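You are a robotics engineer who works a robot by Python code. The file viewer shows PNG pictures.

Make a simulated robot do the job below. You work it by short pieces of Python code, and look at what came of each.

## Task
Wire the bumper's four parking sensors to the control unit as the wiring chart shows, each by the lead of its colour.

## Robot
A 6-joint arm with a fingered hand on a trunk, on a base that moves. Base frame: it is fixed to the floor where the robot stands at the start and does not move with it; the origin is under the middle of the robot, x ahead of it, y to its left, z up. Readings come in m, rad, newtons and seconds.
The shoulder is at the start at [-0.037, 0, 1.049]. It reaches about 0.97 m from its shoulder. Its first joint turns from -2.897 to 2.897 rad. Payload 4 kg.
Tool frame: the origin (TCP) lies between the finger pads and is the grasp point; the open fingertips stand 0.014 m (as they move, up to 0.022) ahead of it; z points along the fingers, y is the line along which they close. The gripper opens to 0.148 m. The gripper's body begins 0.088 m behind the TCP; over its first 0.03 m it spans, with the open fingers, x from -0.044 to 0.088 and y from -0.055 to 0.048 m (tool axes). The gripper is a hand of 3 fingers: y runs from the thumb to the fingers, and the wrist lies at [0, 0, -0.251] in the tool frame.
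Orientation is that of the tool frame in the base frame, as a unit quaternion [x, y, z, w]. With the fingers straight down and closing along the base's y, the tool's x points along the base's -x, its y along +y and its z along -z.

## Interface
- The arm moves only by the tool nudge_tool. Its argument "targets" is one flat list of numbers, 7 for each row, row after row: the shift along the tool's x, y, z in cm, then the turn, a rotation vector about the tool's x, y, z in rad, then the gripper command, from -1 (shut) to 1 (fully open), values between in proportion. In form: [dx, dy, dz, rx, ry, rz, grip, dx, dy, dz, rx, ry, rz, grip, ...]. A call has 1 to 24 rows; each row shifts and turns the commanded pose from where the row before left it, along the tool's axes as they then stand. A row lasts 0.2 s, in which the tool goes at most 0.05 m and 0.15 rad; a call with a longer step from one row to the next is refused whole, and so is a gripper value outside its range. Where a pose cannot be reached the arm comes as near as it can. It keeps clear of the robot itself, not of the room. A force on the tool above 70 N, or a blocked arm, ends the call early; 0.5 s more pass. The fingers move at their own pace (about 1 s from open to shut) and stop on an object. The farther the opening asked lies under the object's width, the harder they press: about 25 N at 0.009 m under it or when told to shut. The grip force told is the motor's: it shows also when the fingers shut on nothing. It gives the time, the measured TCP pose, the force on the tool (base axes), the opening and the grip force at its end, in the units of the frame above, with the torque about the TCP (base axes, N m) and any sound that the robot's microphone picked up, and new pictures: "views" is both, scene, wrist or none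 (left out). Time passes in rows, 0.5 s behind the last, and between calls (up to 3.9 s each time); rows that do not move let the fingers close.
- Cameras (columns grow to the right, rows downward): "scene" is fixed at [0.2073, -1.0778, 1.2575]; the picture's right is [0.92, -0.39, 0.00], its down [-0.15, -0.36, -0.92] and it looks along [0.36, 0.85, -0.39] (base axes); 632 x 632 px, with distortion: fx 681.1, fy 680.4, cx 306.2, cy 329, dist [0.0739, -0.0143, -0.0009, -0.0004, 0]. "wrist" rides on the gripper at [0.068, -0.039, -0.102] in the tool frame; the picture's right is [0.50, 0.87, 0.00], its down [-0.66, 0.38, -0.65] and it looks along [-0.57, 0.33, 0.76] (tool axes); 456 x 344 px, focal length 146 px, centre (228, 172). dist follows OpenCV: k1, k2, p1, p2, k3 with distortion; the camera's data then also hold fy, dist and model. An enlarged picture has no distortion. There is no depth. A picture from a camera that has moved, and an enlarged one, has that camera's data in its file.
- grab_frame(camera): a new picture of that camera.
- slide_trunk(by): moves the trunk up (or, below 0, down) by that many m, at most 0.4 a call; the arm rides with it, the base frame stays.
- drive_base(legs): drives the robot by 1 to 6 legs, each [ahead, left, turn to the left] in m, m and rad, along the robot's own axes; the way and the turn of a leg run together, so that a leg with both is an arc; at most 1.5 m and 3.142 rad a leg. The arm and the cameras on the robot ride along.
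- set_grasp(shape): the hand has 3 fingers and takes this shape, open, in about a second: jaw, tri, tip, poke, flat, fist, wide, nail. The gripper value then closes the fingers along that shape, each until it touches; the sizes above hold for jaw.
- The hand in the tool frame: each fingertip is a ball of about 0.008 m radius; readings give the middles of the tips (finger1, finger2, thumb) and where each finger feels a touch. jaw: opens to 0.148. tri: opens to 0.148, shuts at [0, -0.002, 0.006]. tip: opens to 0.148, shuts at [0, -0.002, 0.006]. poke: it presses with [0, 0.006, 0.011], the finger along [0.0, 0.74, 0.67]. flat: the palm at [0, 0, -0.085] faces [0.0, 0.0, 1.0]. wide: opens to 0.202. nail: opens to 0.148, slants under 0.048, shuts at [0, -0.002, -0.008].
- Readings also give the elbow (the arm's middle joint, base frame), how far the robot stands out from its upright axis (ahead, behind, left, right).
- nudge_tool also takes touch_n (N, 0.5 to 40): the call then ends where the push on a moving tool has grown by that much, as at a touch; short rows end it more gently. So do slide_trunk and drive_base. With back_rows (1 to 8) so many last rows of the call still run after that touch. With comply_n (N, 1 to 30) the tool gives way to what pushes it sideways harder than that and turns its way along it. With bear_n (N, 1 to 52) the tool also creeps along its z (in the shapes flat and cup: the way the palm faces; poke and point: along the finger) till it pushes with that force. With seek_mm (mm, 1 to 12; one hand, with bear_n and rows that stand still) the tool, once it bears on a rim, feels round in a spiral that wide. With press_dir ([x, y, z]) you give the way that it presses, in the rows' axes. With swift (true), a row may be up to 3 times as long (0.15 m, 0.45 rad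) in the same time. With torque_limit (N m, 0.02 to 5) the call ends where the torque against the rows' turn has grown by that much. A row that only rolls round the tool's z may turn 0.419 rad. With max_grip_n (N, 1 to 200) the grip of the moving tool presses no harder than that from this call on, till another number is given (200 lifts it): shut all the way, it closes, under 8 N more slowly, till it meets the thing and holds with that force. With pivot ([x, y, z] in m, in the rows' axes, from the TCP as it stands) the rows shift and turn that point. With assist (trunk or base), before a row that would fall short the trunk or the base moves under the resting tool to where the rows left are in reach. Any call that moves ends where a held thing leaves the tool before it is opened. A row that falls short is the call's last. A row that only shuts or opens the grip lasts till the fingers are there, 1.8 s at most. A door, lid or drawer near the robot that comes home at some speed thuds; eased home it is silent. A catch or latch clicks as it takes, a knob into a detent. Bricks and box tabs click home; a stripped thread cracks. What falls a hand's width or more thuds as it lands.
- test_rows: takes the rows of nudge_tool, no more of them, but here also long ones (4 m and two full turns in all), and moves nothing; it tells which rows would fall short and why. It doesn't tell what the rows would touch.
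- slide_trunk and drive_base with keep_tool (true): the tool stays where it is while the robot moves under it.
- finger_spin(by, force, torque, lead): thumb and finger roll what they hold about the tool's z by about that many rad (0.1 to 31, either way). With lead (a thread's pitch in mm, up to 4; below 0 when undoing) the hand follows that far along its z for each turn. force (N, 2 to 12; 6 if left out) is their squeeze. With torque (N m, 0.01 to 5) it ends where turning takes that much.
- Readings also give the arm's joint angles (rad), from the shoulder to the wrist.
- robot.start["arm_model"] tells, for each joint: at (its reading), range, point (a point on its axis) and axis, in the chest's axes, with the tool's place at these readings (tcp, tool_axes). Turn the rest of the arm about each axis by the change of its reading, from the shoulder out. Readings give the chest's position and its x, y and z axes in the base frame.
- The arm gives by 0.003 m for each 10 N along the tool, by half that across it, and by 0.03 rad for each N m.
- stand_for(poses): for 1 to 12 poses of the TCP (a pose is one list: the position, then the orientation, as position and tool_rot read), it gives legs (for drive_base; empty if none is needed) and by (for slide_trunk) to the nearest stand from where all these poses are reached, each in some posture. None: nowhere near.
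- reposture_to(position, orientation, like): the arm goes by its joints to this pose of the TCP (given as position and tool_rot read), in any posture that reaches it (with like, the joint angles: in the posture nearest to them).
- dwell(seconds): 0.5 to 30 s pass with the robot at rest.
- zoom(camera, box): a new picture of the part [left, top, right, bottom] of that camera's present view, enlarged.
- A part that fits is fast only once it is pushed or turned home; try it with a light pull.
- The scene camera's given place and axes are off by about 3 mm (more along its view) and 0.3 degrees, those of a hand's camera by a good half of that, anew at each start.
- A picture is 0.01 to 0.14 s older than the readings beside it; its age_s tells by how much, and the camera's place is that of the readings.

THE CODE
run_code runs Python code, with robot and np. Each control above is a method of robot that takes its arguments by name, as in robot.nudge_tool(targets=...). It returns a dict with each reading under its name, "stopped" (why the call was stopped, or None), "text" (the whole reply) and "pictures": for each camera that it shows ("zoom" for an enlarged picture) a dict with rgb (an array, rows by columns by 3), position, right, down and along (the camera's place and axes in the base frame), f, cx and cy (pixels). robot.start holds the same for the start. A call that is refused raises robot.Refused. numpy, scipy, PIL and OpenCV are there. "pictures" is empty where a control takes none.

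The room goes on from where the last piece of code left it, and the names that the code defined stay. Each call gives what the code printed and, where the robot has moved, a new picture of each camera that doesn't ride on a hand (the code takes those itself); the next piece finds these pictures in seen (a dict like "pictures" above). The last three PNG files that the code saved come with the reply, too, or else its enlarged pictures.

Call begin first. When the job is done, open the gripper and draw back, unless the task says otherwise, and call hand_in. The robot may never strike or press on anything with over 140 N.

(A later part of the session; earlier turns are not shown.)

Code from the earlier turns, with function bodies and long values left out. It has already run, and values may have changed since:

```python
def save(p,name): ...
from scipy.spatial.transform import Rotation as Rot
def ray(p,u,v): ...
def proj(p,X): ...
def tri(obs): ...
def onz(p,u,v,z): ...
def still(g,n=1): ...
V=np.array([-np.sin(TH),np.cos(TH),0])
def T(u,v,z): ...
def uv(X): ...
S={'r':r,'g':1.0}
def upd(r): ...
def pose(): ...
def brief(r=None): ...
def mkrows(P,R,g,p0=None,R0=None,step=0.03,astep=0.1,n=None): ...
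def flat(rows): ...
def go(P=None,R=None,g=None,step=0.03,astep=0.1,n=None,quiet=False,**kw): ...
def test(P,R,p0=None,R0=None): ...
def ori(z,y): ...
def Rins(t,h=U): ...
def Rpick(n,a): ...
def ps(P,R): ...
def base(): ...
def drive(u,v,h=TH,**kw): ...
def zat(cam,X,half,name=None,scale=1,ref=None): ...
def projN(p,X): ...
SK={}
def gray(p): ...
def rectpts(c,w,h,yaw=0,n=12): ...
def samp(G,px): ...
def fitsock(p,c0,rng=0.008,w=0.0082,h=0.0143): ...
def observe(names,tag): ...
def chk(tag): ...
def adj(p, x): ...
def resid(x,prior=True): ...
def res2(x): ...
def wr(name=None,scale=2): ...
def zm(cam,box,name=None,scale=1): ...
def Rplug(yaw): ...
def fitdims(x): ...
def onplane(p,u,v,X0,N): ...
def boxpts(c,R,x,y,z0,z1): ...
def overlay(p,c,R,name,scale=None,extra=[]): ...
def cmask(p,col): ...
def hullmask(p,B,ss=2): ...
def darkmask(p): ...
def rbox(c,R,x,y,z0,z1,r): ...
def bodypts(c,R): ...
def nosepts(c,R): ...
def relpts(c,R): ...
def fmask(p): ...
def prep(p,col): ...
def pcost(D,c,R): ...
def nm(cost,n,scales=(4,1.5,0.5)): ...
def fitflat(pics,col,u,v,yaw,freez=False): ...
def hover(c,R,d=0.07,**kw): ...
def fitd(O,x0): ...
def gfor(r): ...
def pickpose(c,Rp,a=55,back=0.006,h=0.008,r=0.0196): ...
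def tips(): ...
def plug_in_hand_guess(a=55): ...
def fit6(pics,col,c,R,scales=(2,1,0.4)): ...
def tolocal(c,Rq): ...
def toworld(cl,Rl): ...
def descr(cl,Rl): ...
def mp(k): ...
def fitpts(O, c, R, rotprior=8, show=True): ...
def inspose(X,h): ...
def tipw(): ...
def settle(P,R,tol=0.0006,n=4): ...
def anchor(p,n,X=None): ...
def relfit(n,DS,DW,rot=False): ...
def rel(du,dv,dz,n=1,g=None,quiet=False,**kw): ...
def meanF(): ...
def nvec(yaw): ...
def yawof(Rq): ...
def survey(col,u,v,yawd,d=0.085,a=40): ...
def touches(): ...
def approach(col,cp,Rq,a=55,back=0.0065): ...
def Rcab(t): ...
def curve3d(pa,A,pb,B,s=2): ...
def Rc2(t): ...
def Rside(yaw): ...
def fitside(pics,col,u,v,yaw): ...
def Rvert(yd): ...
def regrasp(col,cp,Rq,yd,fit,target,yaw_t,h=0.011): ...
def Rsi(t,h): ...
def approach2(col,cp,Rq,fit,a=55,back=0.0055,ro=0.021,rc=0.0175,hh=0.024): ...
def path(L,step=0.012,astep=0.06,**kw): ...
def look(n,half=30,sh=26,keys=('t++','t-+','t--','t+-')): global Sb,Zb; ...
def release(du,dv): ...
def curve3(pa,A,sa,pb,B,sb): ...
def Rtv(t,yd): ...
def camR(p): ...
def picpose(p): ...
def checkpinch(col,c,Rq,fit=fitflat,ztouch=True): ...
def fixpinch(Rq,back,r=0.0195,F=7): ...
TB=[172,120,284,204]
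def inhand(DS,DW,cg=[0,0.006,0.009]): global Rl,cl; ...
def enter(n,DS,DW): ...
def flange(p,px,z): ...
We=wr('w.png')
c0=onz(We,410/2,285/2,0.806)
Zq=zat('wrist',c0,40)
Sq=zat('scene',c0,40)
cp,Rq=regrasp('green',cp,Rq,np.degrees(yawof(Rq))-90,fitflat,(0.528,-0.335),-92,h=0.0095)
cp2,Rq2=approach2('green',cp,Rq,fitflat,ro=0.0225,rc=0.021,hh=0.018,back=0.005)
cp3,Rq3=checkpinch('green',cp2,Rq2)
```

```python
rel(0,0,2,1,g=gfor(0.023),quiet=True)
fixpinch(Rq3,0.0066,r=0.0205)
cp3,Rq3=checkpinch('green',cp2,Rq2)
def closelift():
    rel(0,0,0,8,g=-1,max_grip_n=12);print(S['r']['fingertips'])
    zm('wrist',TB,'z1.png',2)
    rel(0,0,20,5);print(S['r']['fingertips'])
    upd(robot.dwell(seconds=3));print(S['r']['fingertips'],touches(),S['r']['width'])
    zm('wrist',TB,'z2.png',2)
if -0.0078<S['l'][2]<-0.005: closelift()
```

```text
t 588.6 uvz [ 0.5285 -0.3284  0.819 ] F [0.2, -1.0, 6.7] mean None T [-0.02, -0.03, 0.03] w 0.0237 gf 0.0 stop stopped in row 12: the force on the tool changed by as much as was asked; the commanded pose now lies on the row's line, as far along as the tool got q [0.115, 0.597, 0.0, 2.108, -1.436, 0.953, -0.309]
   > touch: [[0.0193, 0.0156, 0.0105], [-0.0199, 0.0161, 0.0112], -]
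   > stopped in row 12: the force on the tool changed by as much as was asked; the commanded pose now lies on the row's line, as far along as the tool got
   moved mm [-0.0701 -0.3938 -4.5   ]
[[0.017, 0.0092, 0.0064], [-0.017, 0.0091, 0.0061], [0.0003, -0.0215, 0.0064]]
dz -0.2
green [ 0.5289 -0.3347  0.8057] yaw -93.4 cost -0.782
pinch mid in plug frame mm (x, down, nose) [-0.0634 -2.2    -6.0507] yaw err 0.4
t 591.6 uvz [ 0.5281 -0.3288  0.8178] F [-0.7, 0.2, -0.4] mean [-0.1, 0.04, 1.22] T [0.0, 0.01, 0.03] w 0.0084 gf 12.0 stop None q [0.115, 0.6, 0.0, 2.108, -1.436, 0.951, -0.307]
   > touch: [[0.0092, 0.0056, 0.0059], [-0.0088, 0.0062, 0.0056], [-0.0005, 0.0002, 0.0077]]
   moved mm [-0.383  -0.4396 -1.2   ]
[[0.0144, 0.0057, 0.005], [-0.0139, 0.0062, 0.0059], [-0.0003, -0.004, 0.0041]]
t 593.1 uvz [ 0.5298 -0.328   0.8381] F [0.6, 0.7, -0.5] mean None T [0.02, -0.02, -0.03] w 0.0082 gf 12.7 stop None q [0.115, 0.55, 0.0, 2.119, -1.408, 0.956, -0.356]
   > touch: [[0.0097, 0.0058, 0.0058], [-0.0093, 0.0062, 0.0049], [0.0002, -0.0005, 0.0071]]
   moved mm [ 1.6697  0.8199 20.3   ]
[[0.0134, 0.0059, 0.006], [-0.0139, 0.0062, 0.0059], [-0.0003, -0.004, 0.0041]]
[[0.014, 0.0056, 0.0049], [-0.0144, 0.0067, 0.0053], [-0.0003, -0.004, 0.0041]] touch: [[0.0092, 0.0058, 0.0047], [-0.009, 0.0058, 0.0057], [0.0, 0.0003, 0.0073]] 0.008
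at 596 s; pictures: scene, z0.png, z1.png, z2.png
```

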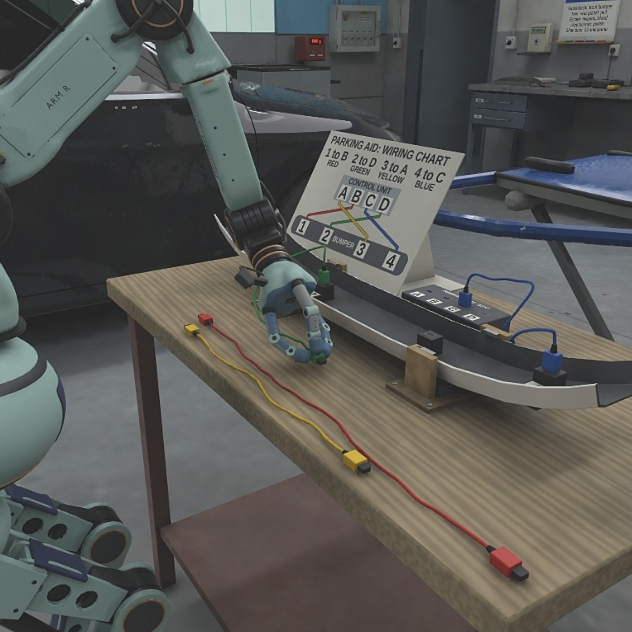

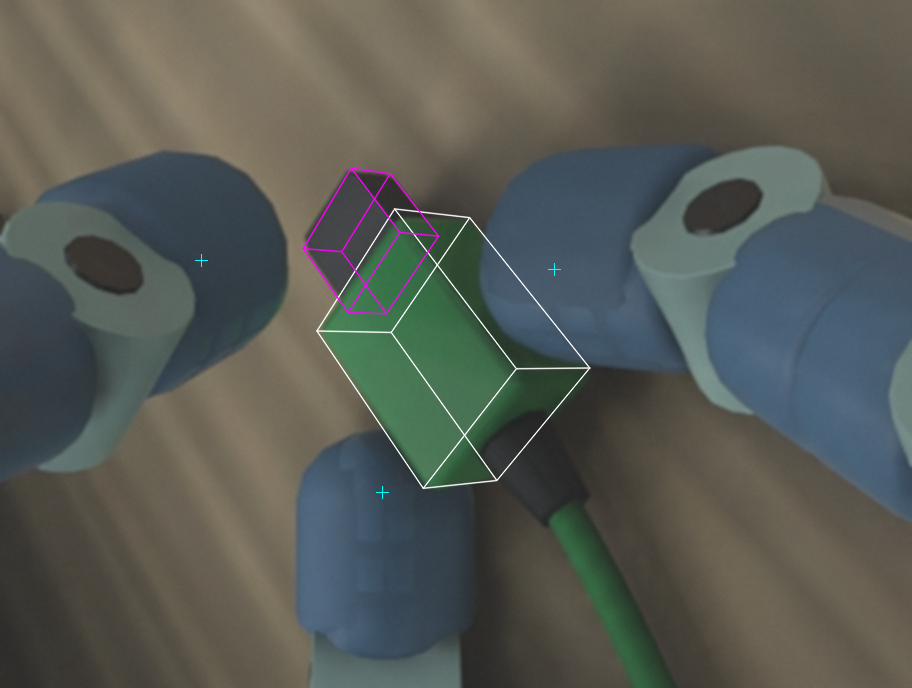

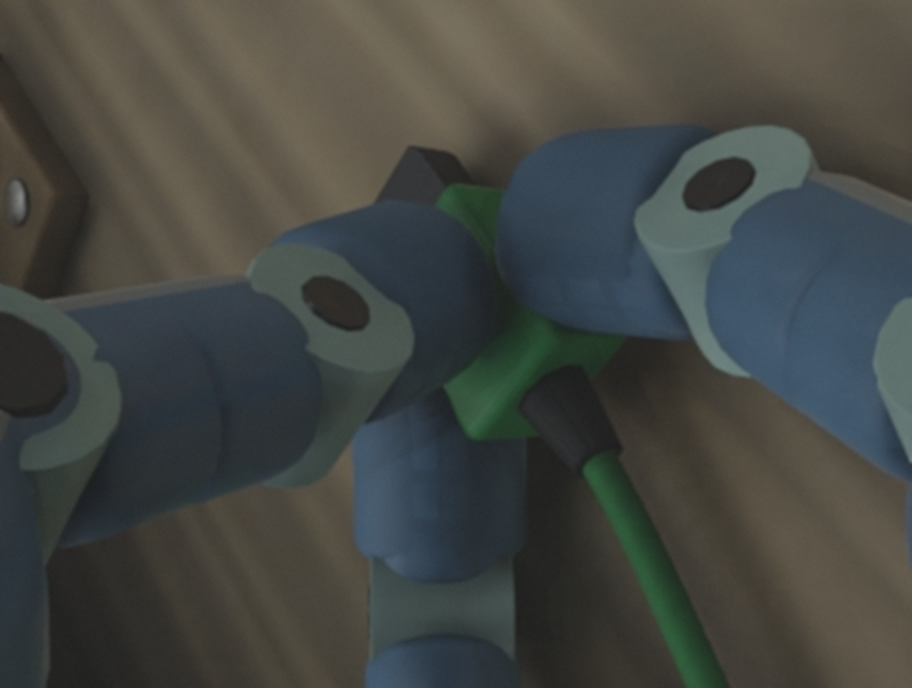

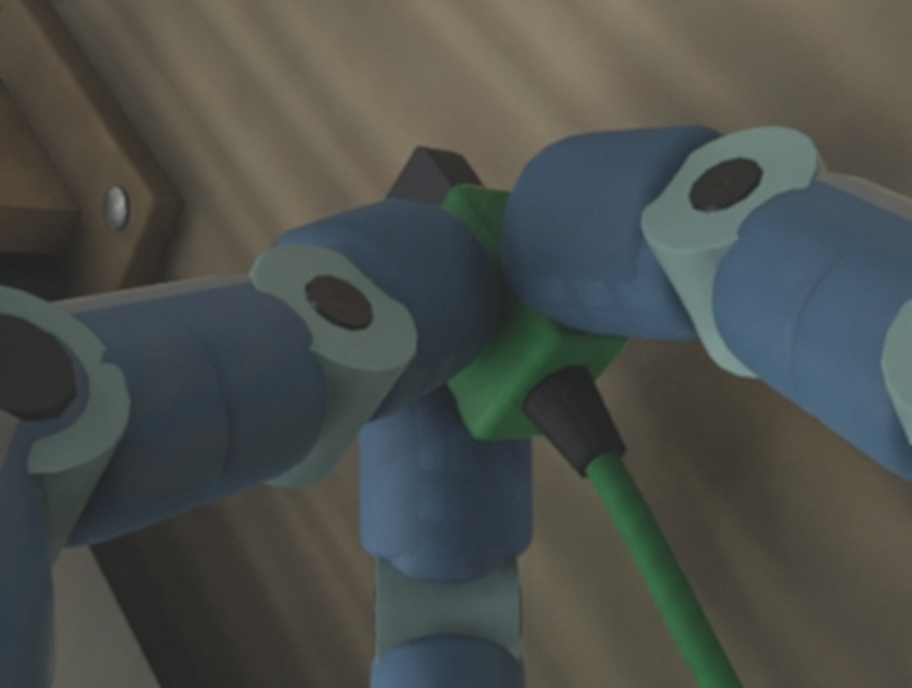

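```python
ok=path([(T(0.53,-0.28,0.95),Rpick(-V,40)),(T(0.58,-0.24,1.06),Rot.from_rotvec([0,0,0.9])*Rins(5))])
zm('scene',[220,130,520,430],'z2.png')
if ok: ok=path([(T(0.70,-0.32,1.04),Rins(25)),(SK['D']+T(-0.012,0,0.10),Rins(30))],touch_n=2.5)
wr('w.png');Zb=zm('wrist',TB,'z0.png',2);Sb=zat('scene',pose()[0]-[0,0,0.01],24,'z1.png')
```

```text
t 602.6 uvz [ 0.5812 -0.2408  1.0615] F [-1.3, 0.7, -0.9] mean None T [0.0, -0.01, 0.0] w 0.0084 gf 12.1 stop None q [0.447, 0.113, 0.0, 1.655, 0.176, 1.203, -1.417]
   > touch: [[0.0083, 0.0063, 0.0045], [-0.0087, 0.0061, 0.0052], [-0.001, 0.0015, 0.0069]]
[[0.014, 0.0056, 0.0049], [-0.0137, 0.0064, 0.0055], [0.0005, -0.0033, 0.0042]]
t 615.0 uvz [ 0.7947 -0.3978  0.9569] F [0.6, -0.6, -1.0] mean None T [0.02, 0.03, 0.04] w 0.0083 gf 11.9 stop None q [0.564, 0.649, 0.0, 1.183, 0.515, 0.756, -0.85]
   > touch: [[0.009, 0.006, 0.0054], [-0.0092, 0.0064, 0.0047], [0.0003, 0.0008, 0.0074]]
[[0.014, 0.0056, 0.0049], [-0.0137, 0.0064, 0.0055], [0.0005, -0.0033, 0.0042]]
at 615 s; pictures: scene, w.png, z0.png, z1.png
```

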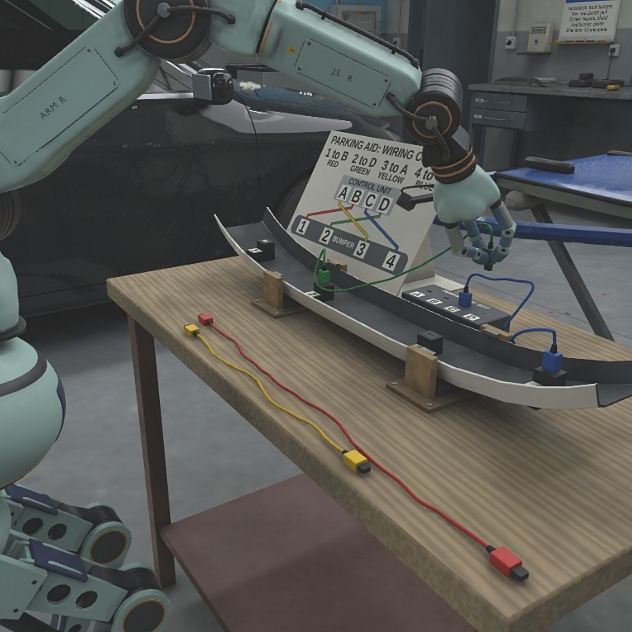

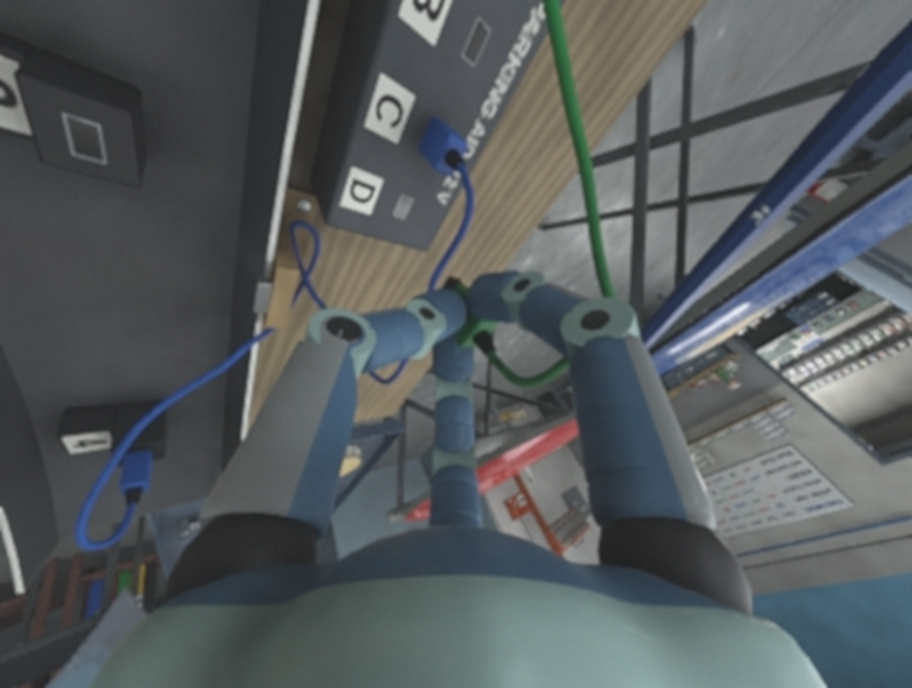

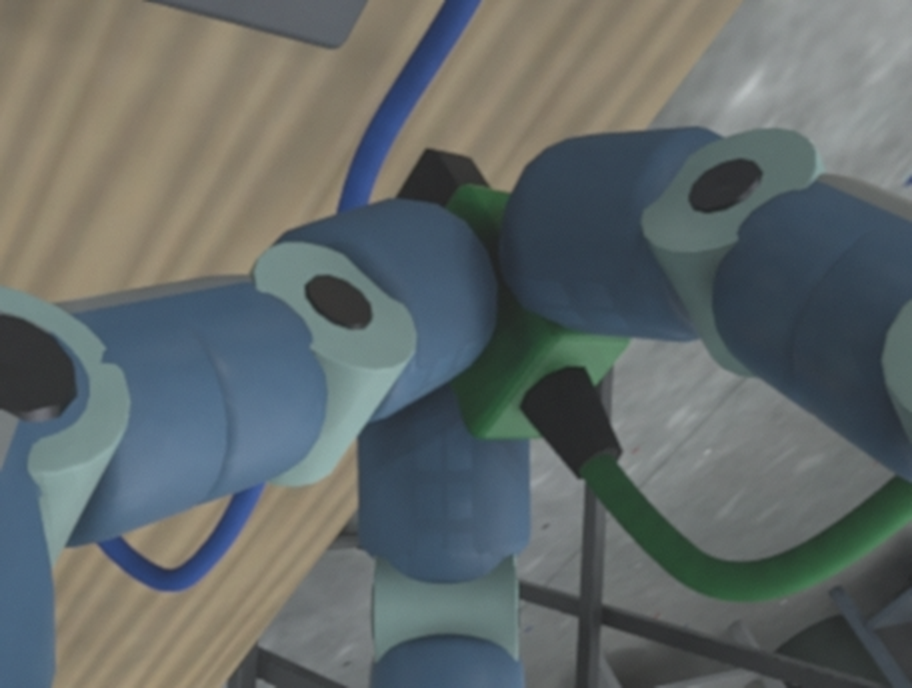

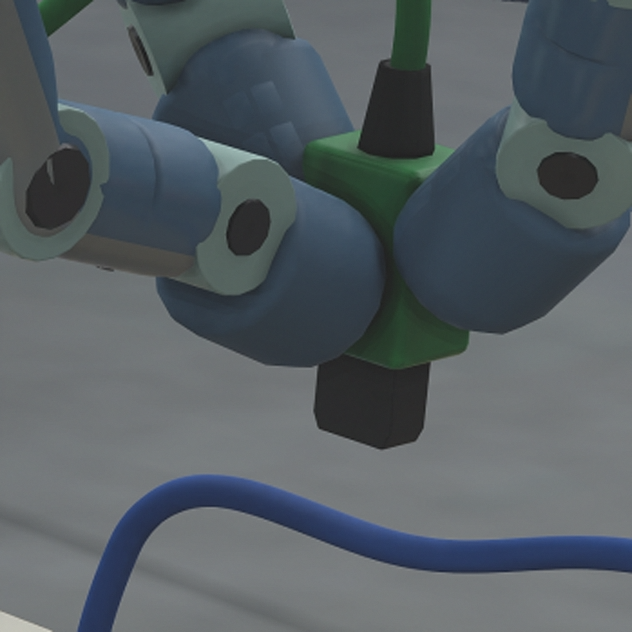

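```python
inhand({'t--':(381,449),'t+-':(320,428),'t-+':(417,440),'f--':(398,367),'f-+':(467,349),'b+-':(306,144),'relend':(404,64),'relbase':(397,150)},
 {'t+-':(428,149),'t++':(469,156),'f+-':(462,184),'b--':(476,437),'b++':(629,339),'relend':(600,463)})
Pi,Ri=inspose(SK['D'],0.012)
go(Pi+T(-0.012,-0.008,0.02),Ri,step=0.008,astep=0.04,quiet=True,touch_n=3)
go(Pi+T(-0.008,-0.004,0.0),Ri,step=0.004,quiet=True,touch_n=3)
go(Pi+T(0,0,-0.003),Ri,step=0.003,touch_n=3)
look('D',half=36,sh=32)
```

```text
res mm [ 0.3  0.1 -0.1 -0.   0.1  0.   0.2  0.2 -0.1  0.2 -0.  -0.3 -0.   0.  -0.2 -0.3  0.1 -0.1 -0.5 -0.   0.4  0.  -0.1  0.3  0.3 -0.1 -0.3 -0.1] scene off [-0.2123  2.968   1.1757]
local c [-0.0015  0.0073  0.0104] nose [ 0.0057 -0.4813  0.8765] angle from z 28.8 x [ 0.9999 -0.0072 -0.0105] tip [-0.0014 -0.0038  0.0305]
nose world [ 0.0164 -0.0057 -0.9998] x [-0.0108  0.9999 -0.0059]
local c [-0.0003  0.0069  0.0111] nose [ 0.0041 -0.4834  0.8754] angle from z 28.9 x [ 0.9999 -0.008  -0.0091] tip [-0.0002 -0.0042  0.0313]
t 620.0 uvz [ 0.794  -0.3979  0.8963] F [0.4, -0.1, 0.1] mean None T [0.01, -0.03, 0.01] w 0.0086 gf 11.8 stop None q [0.548, 0.721, 0.0, 1.225, 0.552, 0.656, -0.883]
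   > touch: [[0.0082, 0.0048, 0.005], [-0.0087, 0.0056, 0.0053], [0.0005, 0.0013, 0.0059]]
   err mm [-0.4064 -0.5738  0.4085] deg 0.12
tip-socket mm (by readings) [-0.5083 -0.5375  9.4065]
wrist socket seen off [-0.8478  0.2399  0.    ] 55.2 at px [393. 239.] {'t++': (470, 269), 't-+': (425, 340), 't--': (383, 333), 't+-': (428, 260)}
scene socket seen off [ 0.3444 -0.066   0.    ] 59.2 at px [313. 391.] {'t++': (308, 326), 't-+': (354, 345), 't--': (328, 352), 't+-': (282, 333)}
at 620 s; pictures: scene, z0.png, z1.png
```

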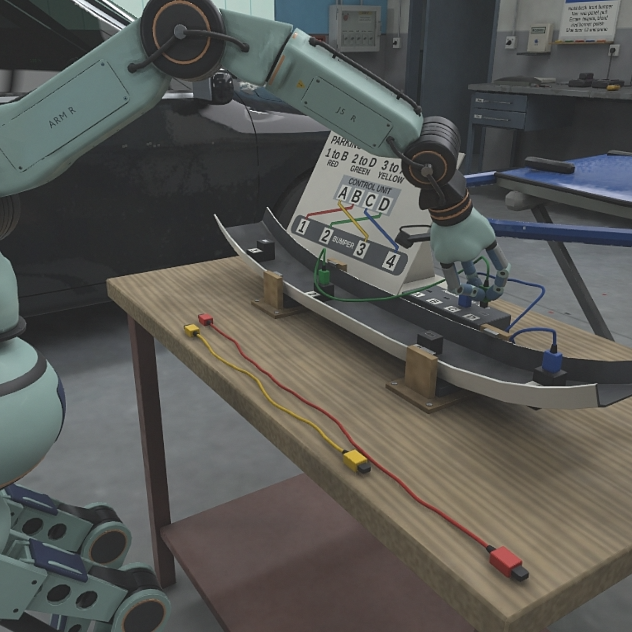

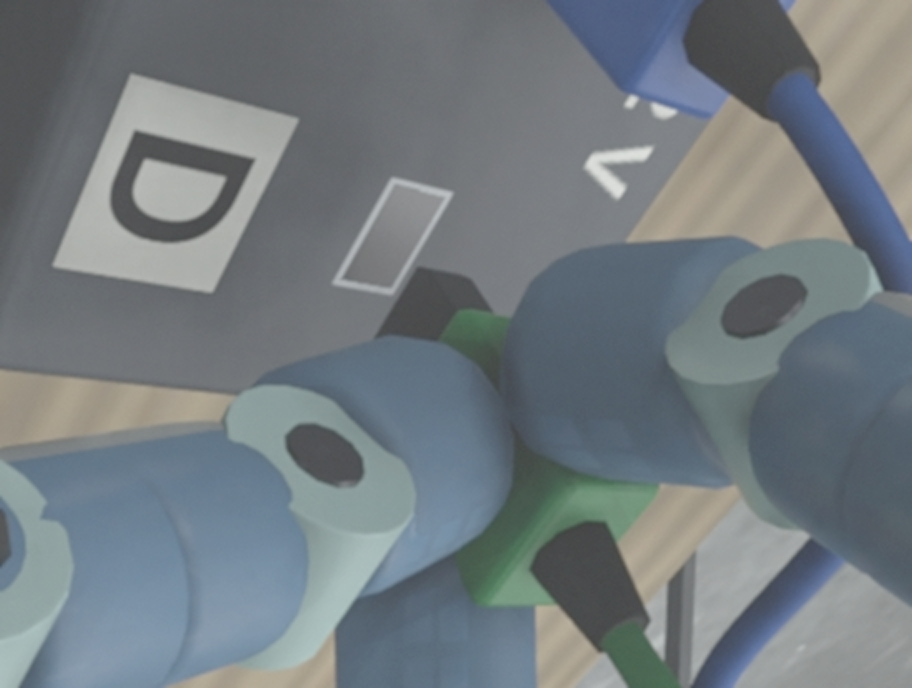

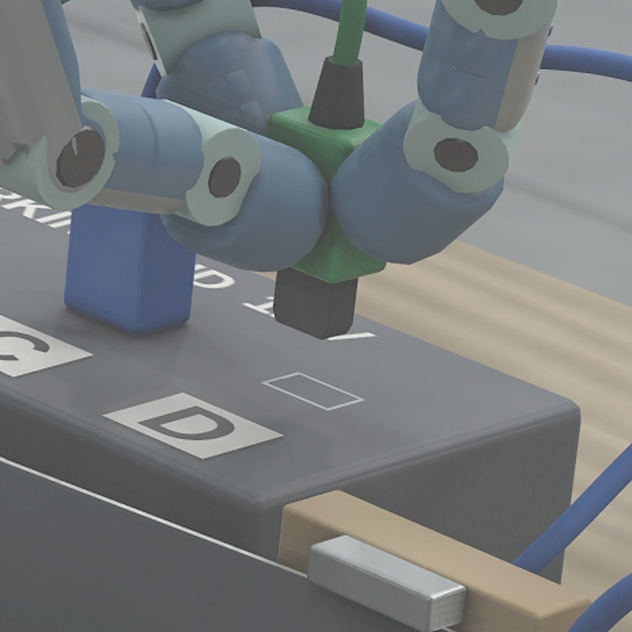

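```python
d,RR=relfit('D',{'t--':(322,339),'t+-':(277,320),'t-+':(349,331),'f--':(333,283),'f-+':(385,268)},{'t+-':(417,267),'t++':(466,276),'f+-':(459,309)})
dd=uv(d)*1000
rel(-dd[0],-dd[1],-(dd[2]-5),3)
look('D')
```

```text
res [ 0.   0.  -0.2 -0.  -0.2  0.2  0.2 -0.1 -0.1  0.2  0.2  0.  -0.4  0.   0.4  0.2]
tip rel socket mm [-2.338  -0.2687 11.8367] nose [-0.0002 -0.0008 -1.    ] x [ 0.0097  1.     -0.0008]
t 620.9 uvz [ 0.7968 -0.3973  0.8892] F [-0.2, 0.5, 0.4] mean None T [0.02, 0.01, 0.0] w 0.0086 gf 11.9 stop None q [0.546, 0.735, 0.0, 1.218, 0.553, 0.651, -0.885]
   > touch: [[0.0091, 0.0049, 0.0054], [-0.0094, 0.0062, 0.0053], [0.0004, 0.0007, 0.0056]]
   moved mm [ 2.7526  0.627  -7.1   ]
tip-socket mm (by readings) [2.2444 0.0895 2.3065]
wrist socket seen off [-1.3288  1.5123  0.    ] 25.1 at px [386. 233.] {'t++': (473, 230), 't-+': (419, 314), 't--': (369, 306), 't+-': (422, 219)}
scene socket seen off [ 0.3763 -0.0309  0.    ] 49.9 at px [300. 384.] {'t++': (299, 348), 't-+': (355, 372), 't--': (324, 381), 't+-': (267, 357)}
at 621 s; pictures: scene, z0.png, z1.png
```

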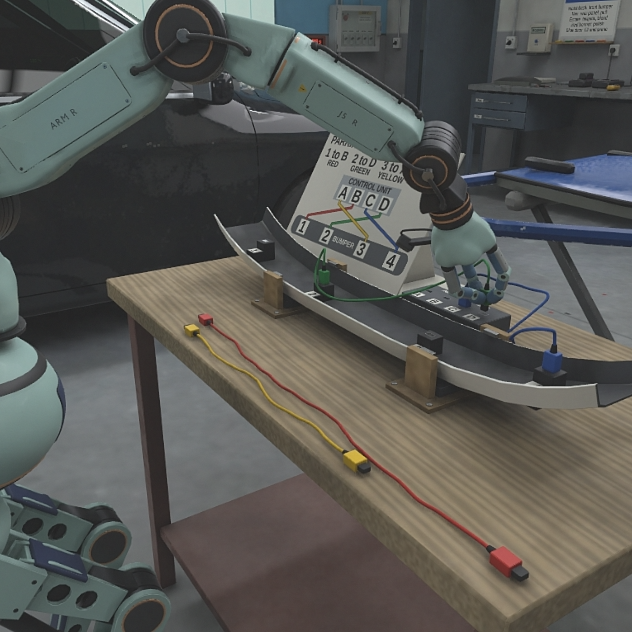

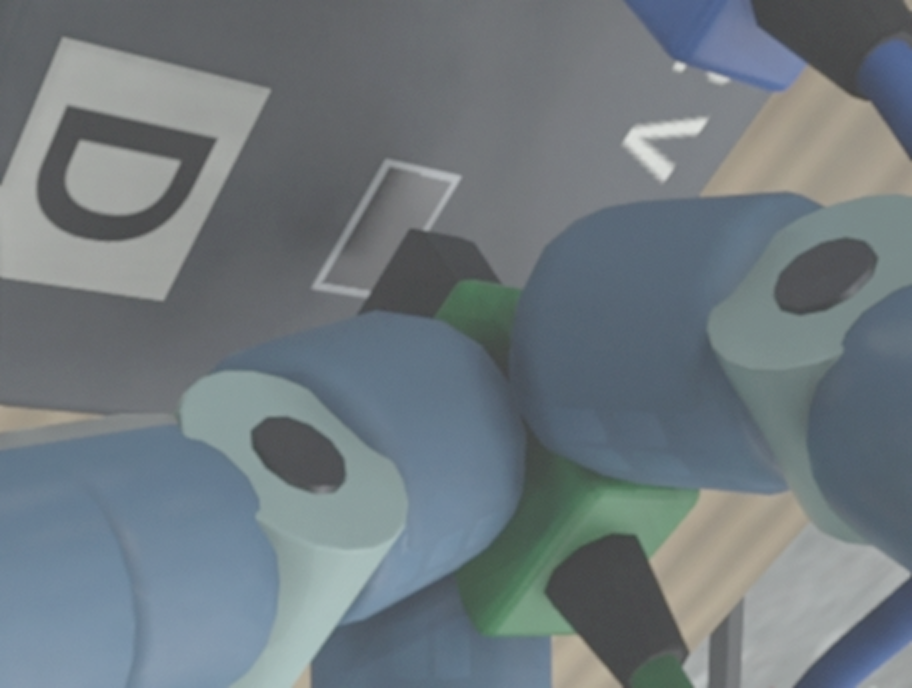

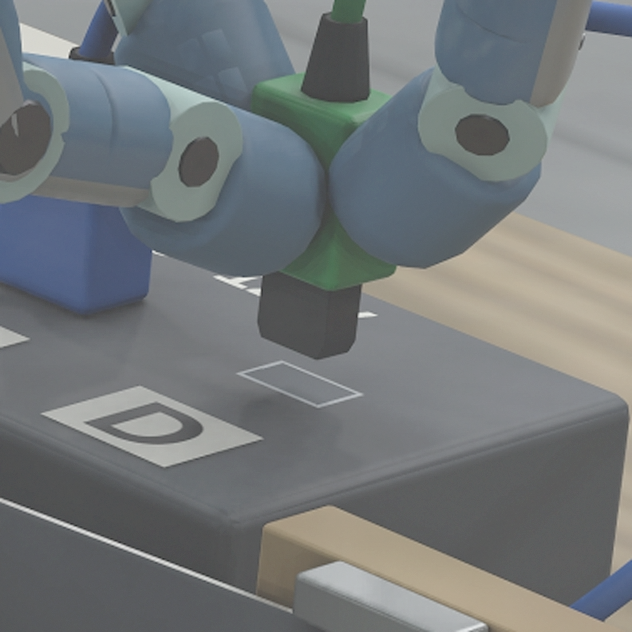

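```python
enter('D',{'t--':(317,359),'t+-':(262,337),'t-+':(349,351),'f--':(331,291),'f-+':(395,273)},{'t+-':(412,229),'t++':(470,240),'f+-':(463,280)})
```

```text
res [ 0.1  0.1 -0.1 -0.2  0.1 -0.   0.2 -0.1 -0.1  0.1 -0.  -0.1 -0.5 -0.1  0.2  0. ]
tip rel socket mm [-0.1407 -0.2446  5.827 ] nose [-0.0002 -0.0008 -1.    ] x [ 0.0097  1.     -0.0008]
t 624.3 uvz [ 0.7974 -0.3988  0.8812] F [-1.4, -1.1, 1.8] mean None T [-0.07, 0.01, 0.05] w 0.0088 gf 12.6 stop stopped in row 11: the force on the tool changed by as much as was asked; the commanded pose now lies on the row's line, as far along as the tool got q [0.545, 0.749, 0.0, 1.22, 0.567, 0.637, -0.901]
   > touch: [[0.0087, 0.0056, 0.0041], [-0.0094, 0.0052, 0.0049], [0.0, 0.002, 0.0061]]
   > stopped in row 11: the force on the tool changed by as much as was asked; the commanded pose now lies on the row's line, as far along as the tool got
   moved mm [ 1.1639 -0.3089 -8.3   ]
tip-socket mm (by readings) [ 2.9285 -1.3961 -5.6776]
wrist socket seen off [-1.9909  0.7359  0.    ] 0.1 at px [390. 260.] {'t++': (448, 205), 't-+': (394, 288), 't--': (344, 281), 't+-': (398, 195)}
scene socket seen off [ 0.2538 -0.1558  0.    ] -0.7 at px [300. 348.] {'t++': (304, 370), 't-+': (361, 395), 't--': (330, 404), 't+-': (273, 379)}
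at 624 s; pictures: scene, z0.png, z1.png
```

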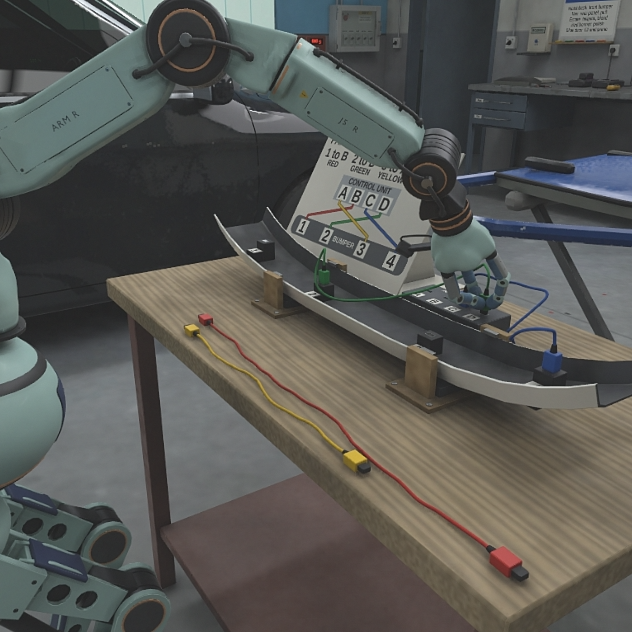

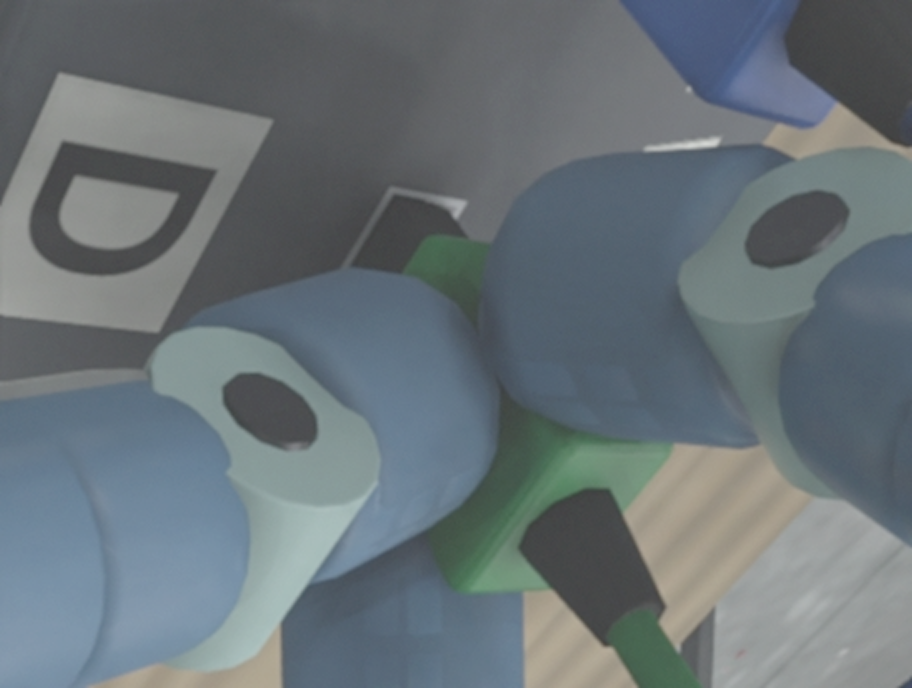

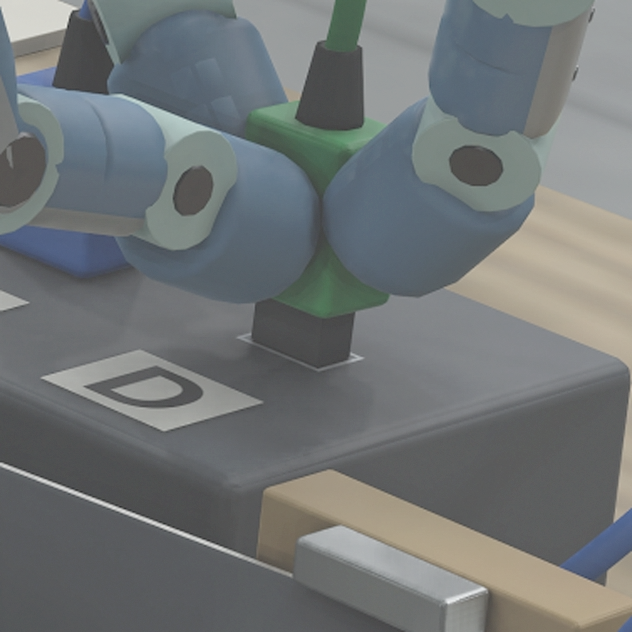

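```python
rel(0,0,0,2,max_grip_n=20,quiet=True)
rel(0,0,-15,18,touch_n=17);print(S['r']['fingertips'])
look('D',half=40,sh=30)
```

```text
t 628.9 uvz [ 0.7967 -0.3978  0.8734] F [-2.3, -1.3, 9.8] mean None T [0.04, -0.09, 0.02] w 0.0086 gf 20.3 stop None q [0.545, 0.756, 0.0, 1.234, 0.592, 0.614, -0.927]
   > touch: [[0.0085, 0.0048, 0.0051], [-0.009, 0.0053, 0.005], [0.0001, 0.0026, 0.0052]]
   > heard: snap
   moved mm [-1.0411  0.998  -7.8   ]
[[0.0136, 0.0056, 0.0049], [-0.0139, 0.0046, 0.0048], [0.0002, -0.0016, 0.0019]]
tip-socket mm (by readings) [  2.5047  -0.337  -13.3572]
wrist socket seen off [ 2.6786 -0.244   0.    ] -2.6 at px [445. 313.] {'t++': (435, 207), 't-+': (394, 271), 't--': (356, 265), 't+-': (397, 199)}
scene socket seen off [-2.6476  3.2157  0.    ] -1.1 at px [282. 319.] {'t++': (304, 387), 't-+': (353, 408), 't--': (325, 416), 't+-': (277, 395)}
at 629 s; pictures: scene, z0.png, z1.png
```

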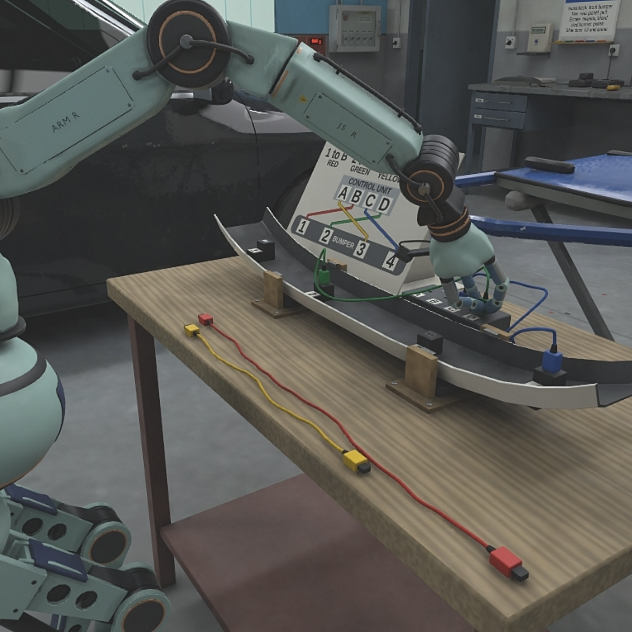

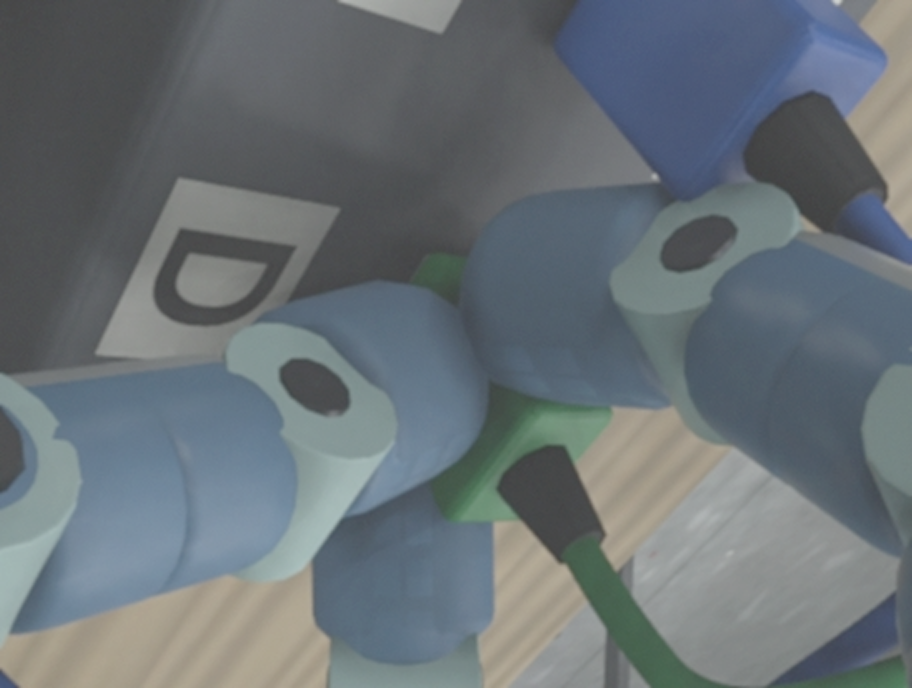

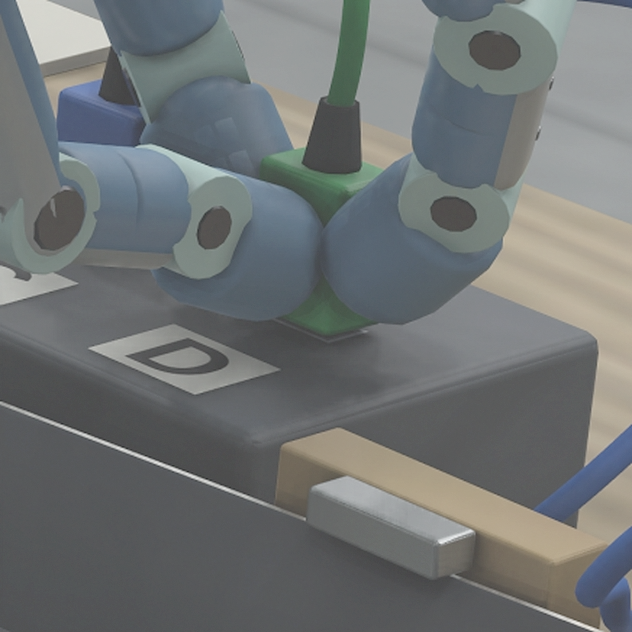

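```python
rel(0,0,-5.5,9,touch_n=9);print(S['r']['fingertips'])
look('D',half=40,sh=22)
```

```text
t 630.9 uvz [ 0.7958 -0.3972  0.8724] F [-5.0, -1.5, 15.3] mean None T [0.18, -0.1, 0.03] w 0.0087 gf 20.7 stop None q [0.545, 0.759, 0.0, 1.234, 0.602, 0.611, -0.937]
   > touch: [[0.0088, 0.0057, 0.0053], [-0.0093, 0.0057, 0.006], [-0.0002, 0.0027, 0.0045]]
   moved mm [-0.9144  0.5692 -1.    ]
[[0.0135, 0.0058, 0.0047], [-0.0139, 0.0046, 0.0048], [0.0002, -0.0016, 0.0019]]
tip-socket mm (by readings) [  1.5992   0.3092 -14.3551]
wrist socket seen off [-2.5524  4.8335  0.    ] -2.5 at px [439. 281.] {'t++': (433, 201), 't-+': (392, 266), 't--': (354, 260), 't+-': (395, 194)}
scene socket seen off [-0.9911  4.0227  0.    ] -1.1 at px [275. 316.] {'t++': (288, 421), 't-+': (354, 450), 't--': (317, 461), 't+-': (251, 432)}
at 631 s; pictures: scene, z0.png, z1.png
```

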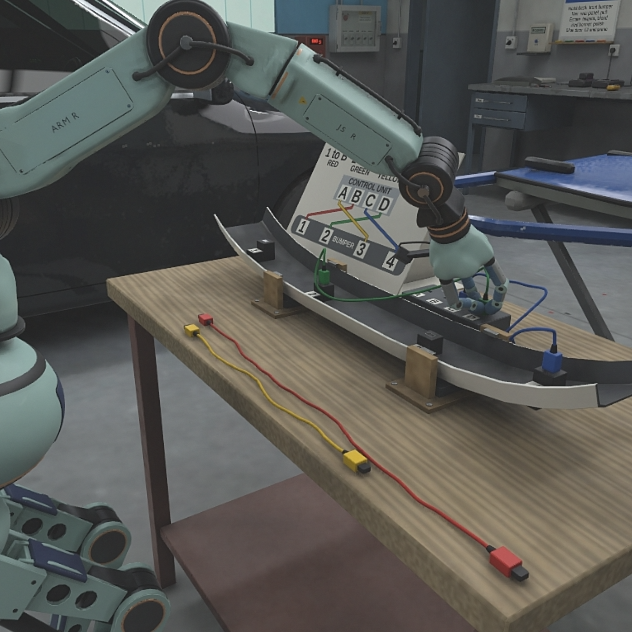

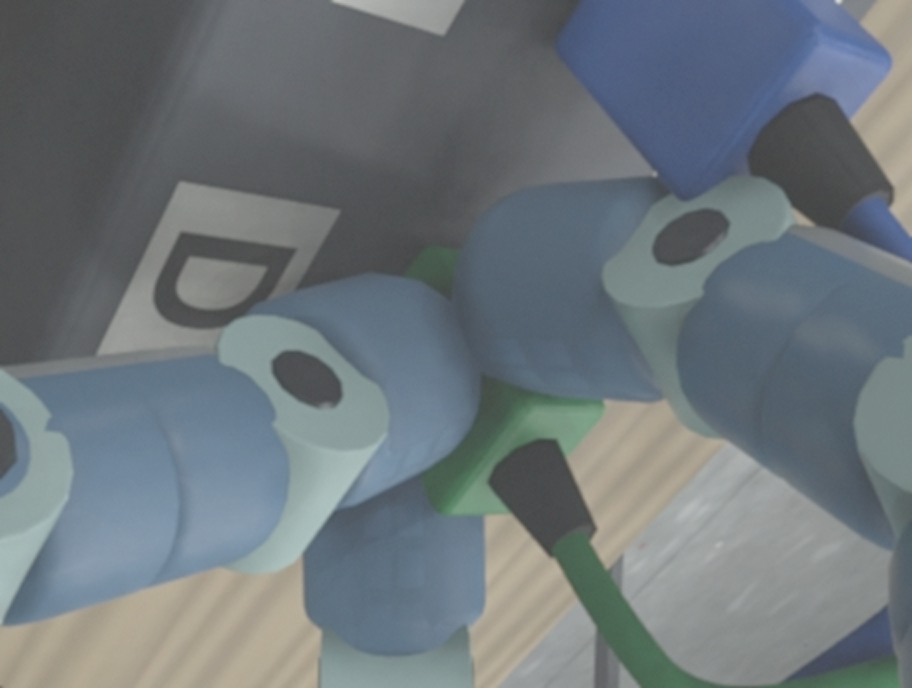

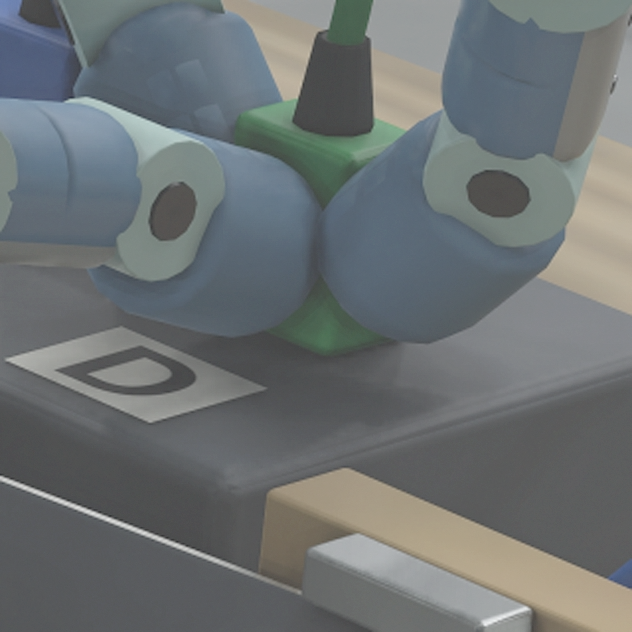

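```python
def release2(du=-25,dv=0):
    rel(0.5,0,7,3)
    rel(0,0,1.5,2,g=gfor(0.017),quiet=True)
    rel(0,0,3,2,g=gfor(0.0205))
    rel(-3,0,10,5,touch_n=6)
    rel(du*0.3,dv*0.3,25,5,g=gfor(0.024),touch_n=6,quiet=True)
    rel(du,dv,70,7,touch_n=5)
release2()
go(T(0.68,-0.28,1.03),Rins(12),g=0.6,quiet=True)
Wd=wr('w.png');Sd=zm('scene',[290,200,540,450],'z0.png');zat('scene',(SK['D']+SK['C'])/2+[0,0,0.01],24,'z1.png')
```

```text
t 631.8 uvz [ 0.7953 -0.3981  0.8731] F [-4.2, 0.2, 6.1] mean None T [0.1, -0.09, -0.01] w 0.0086 gf 19.9 stop None q [0.545, 0.759, 0.0, 1.229, 0.59, 0.618, -0.925]
   > touch: [[0.0089, 0.0052, 0.0048], [-0.0095, 0.0053, 0.0045], [-0.0002, 0.0032, 0.0051]]
   moved mm [-0.4707 -0.9319  0.7   ]
t 634.9 uvz [ 0.7982 -0.3982  0.8768] F [2.6, -0.4, 9.6] mean None T [-0.01, 0.0, 0.01] w 0.0287 gf 0.0 stop None q [0.545, 0.756, 0.0, 1.22, 0.581, 0.63, -0.915]
   > touch: [-, -, [0.0007, -0.021, 0.0135]]
   moved mm [1.8032 0.9993 3.5   ]
t 636.4 uvz [ 0.7941 -0.3979  0.8831] F [0.6, -1.0, 2.3] mean None T [0.02, 0.01, -0.01] w 0.0263 gf 0.0 stop None q [0.548, 0.742, 0.0, 1.225, 0.572, 0.644, -0.904]
   > touch: [-, -, [0.0002, -0.0289, 0.0174]]
   moved mm [-4.1241  0.2268  6.3   ]
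t 641.4 uvz [ 0.763  -0.3985  0.9779] F [-0.5, 0.8, -0.2] mean None T [0.03, 0.0, 0.0] w 0.033 gf 0.0 stop None q [0.592, 0.559, 0.0, 1.288, 0.527, 0.768, -0.864]
   moved mm [-23.8927  -1.8385  69.9   ]
at 643 s; pictures: scene, w.png, z0.png, z1.png
```

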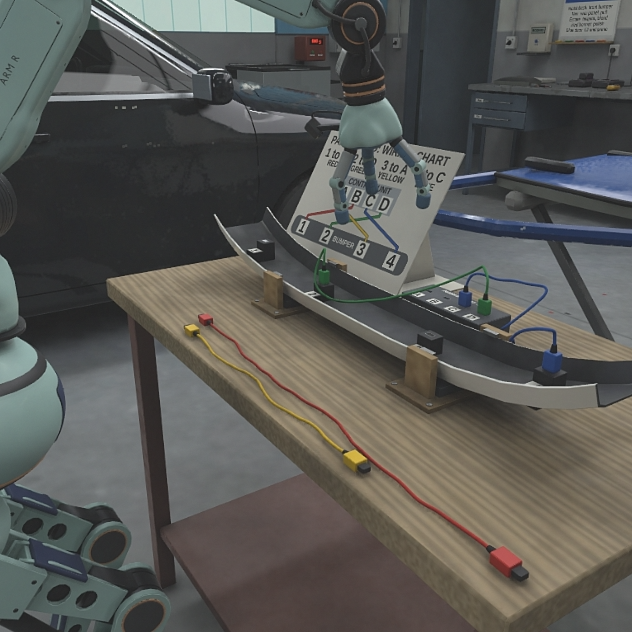

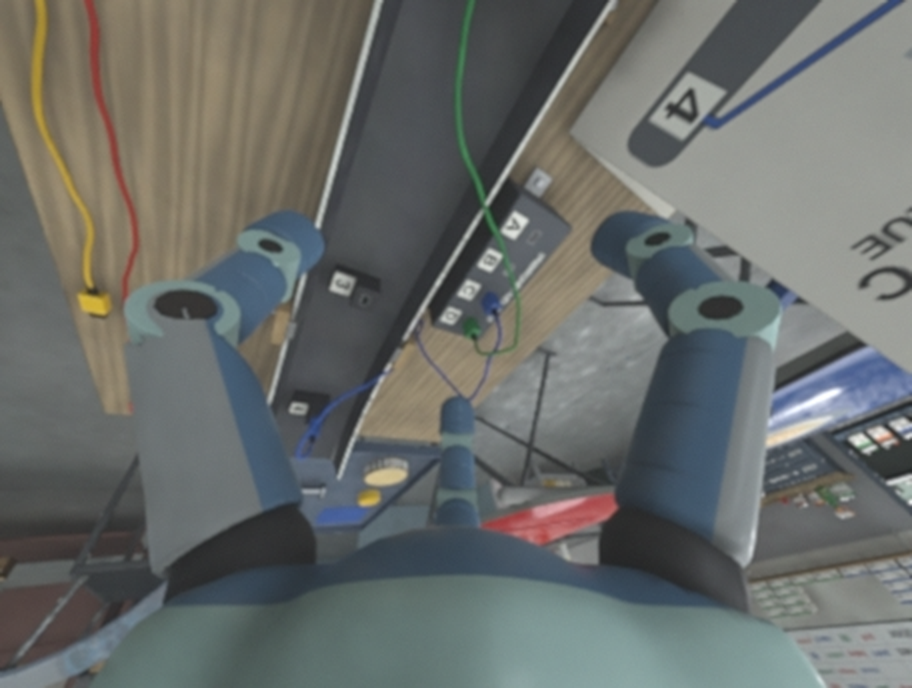

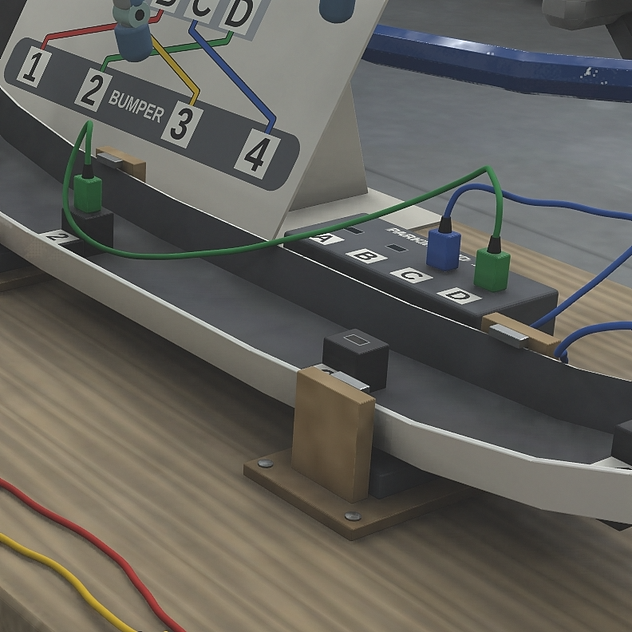

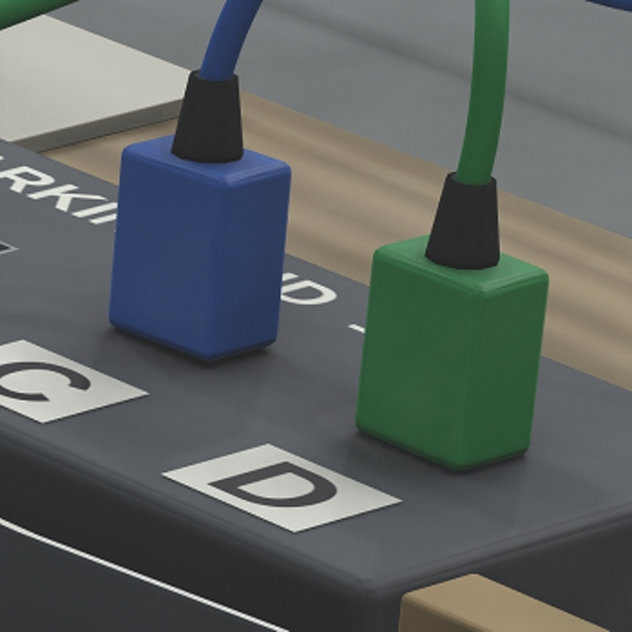

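```python
C3=curve3(Wd,[(514,348),(518,305),(507,262),(487,210),(470,165),(460,120),(462,60),(470,5)],2,Sd,[(490,168),(440,189),(380,211),(320,231),(260,246),(200,254),(140,256),(100,247),(74,226),(65,195),(72,155),(88,122)],1)
```

```text
(514, 348) [ 0.829  -0.366   0.9228] 0.42
(518, 305) [ 0.8142 -0.3288  0.8982] 0.34
(507, 262) [ 0.7837 -0.2999  0.8786] 0.28
(487, 210) [ 0.7436 -0.2711  0.8615] 0.77
(470, 165) [ 0.7126 -0.2491  0.854 ] 0.35
(460, 120) [ 0.6909 -0.2278  0.8483] 0.63
(462, 60) [ 0.6761 -0.1986  0.842 ] 0.18
(470, 5) [ 0.6676 -0.1743  0.8409] 0.42
at 643 s; pictures: none, as the robot has not moved
```

```python
Rg=Rtv(12,51);Pg=T(0.7837,-0.30,0.879+0.003)
print(test(Pg,Rg))
go(Pg+T(-0.01,0,0.08),Rg,g=gfor(0.026),quiet=True)
go(Pg,Rg,step=0.006,touch_n=3)
rel(0,0,0,5,g=-1,max_grip_n=10);print(S['r']['fingertips'])
zat('wrist',Pg,60,'z1.png',2)
ok=path([(T(0.765,-0.315,0.97),Rtv(12,55)),(T(0.70,-0.335,0.965),Rtv(5,65)),(T(0.672,-0.335,0.90),Rtv(0,65))],step=0.008,touch_n=2.5)
zm('scene',[290,200,540,450],'z0.png')
```

```text
every row is in reach
fingertips at the last pose, as now bent (base frame): [[0.79, -0.098, 0.871], [0.89, -0.154, 0.889], [0.792, -0.214, 0.867]]
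t 649.0 uvz [ 0.7844 -0.3006  0.8819] F [1.5, -0.3, 0.6] mean None T [-0.03, 0.01, -0.02] w 0.0359 gf 0.0 stop None q [0.37, 0.73, 0.0, 1.145, 0.176, 0.909, -1.351]
   err mm [ 0.8348 -0.4839 -0.1   ] deg 0.05
t 650.9 uvz [ 0.7842 -0.3006  0.8819] F [1.1, 1.0, 0.8] mean [-0.06, 0.3, 0.1] T [0.01, -0.01, -0.01] w 0.0 gf 10.2 stop None q [0.37, 0.73, 0.0, 1.145, 0.178, 0.909, -1.351]
   moved mm [-0.1969  0.0351  0.    ]
[[0.0074, 0.0047, 0.0083], [-0.0072, 0.005, 0.0065], [-0.0008, -0.009, 0.007]]
t 661.7 uvz [ 0.6715 -0.3384  0.901 ] F [1.3, 0.2, -0.6] mean None T [0.03, -0.02, -0.02] w 0.0 gf 10.0 stop None q [0.471, 0.593, 0.0, 1.346, 0.096, 1.044, -1.656]
[[0.0074, 0.0047, 0.0083], [-0.0068, 0.0041, 0.0082], [-0.0002, -0.0085, 0.0077]]
at 662 s; pictures: scene, z1.png, z0.png
```

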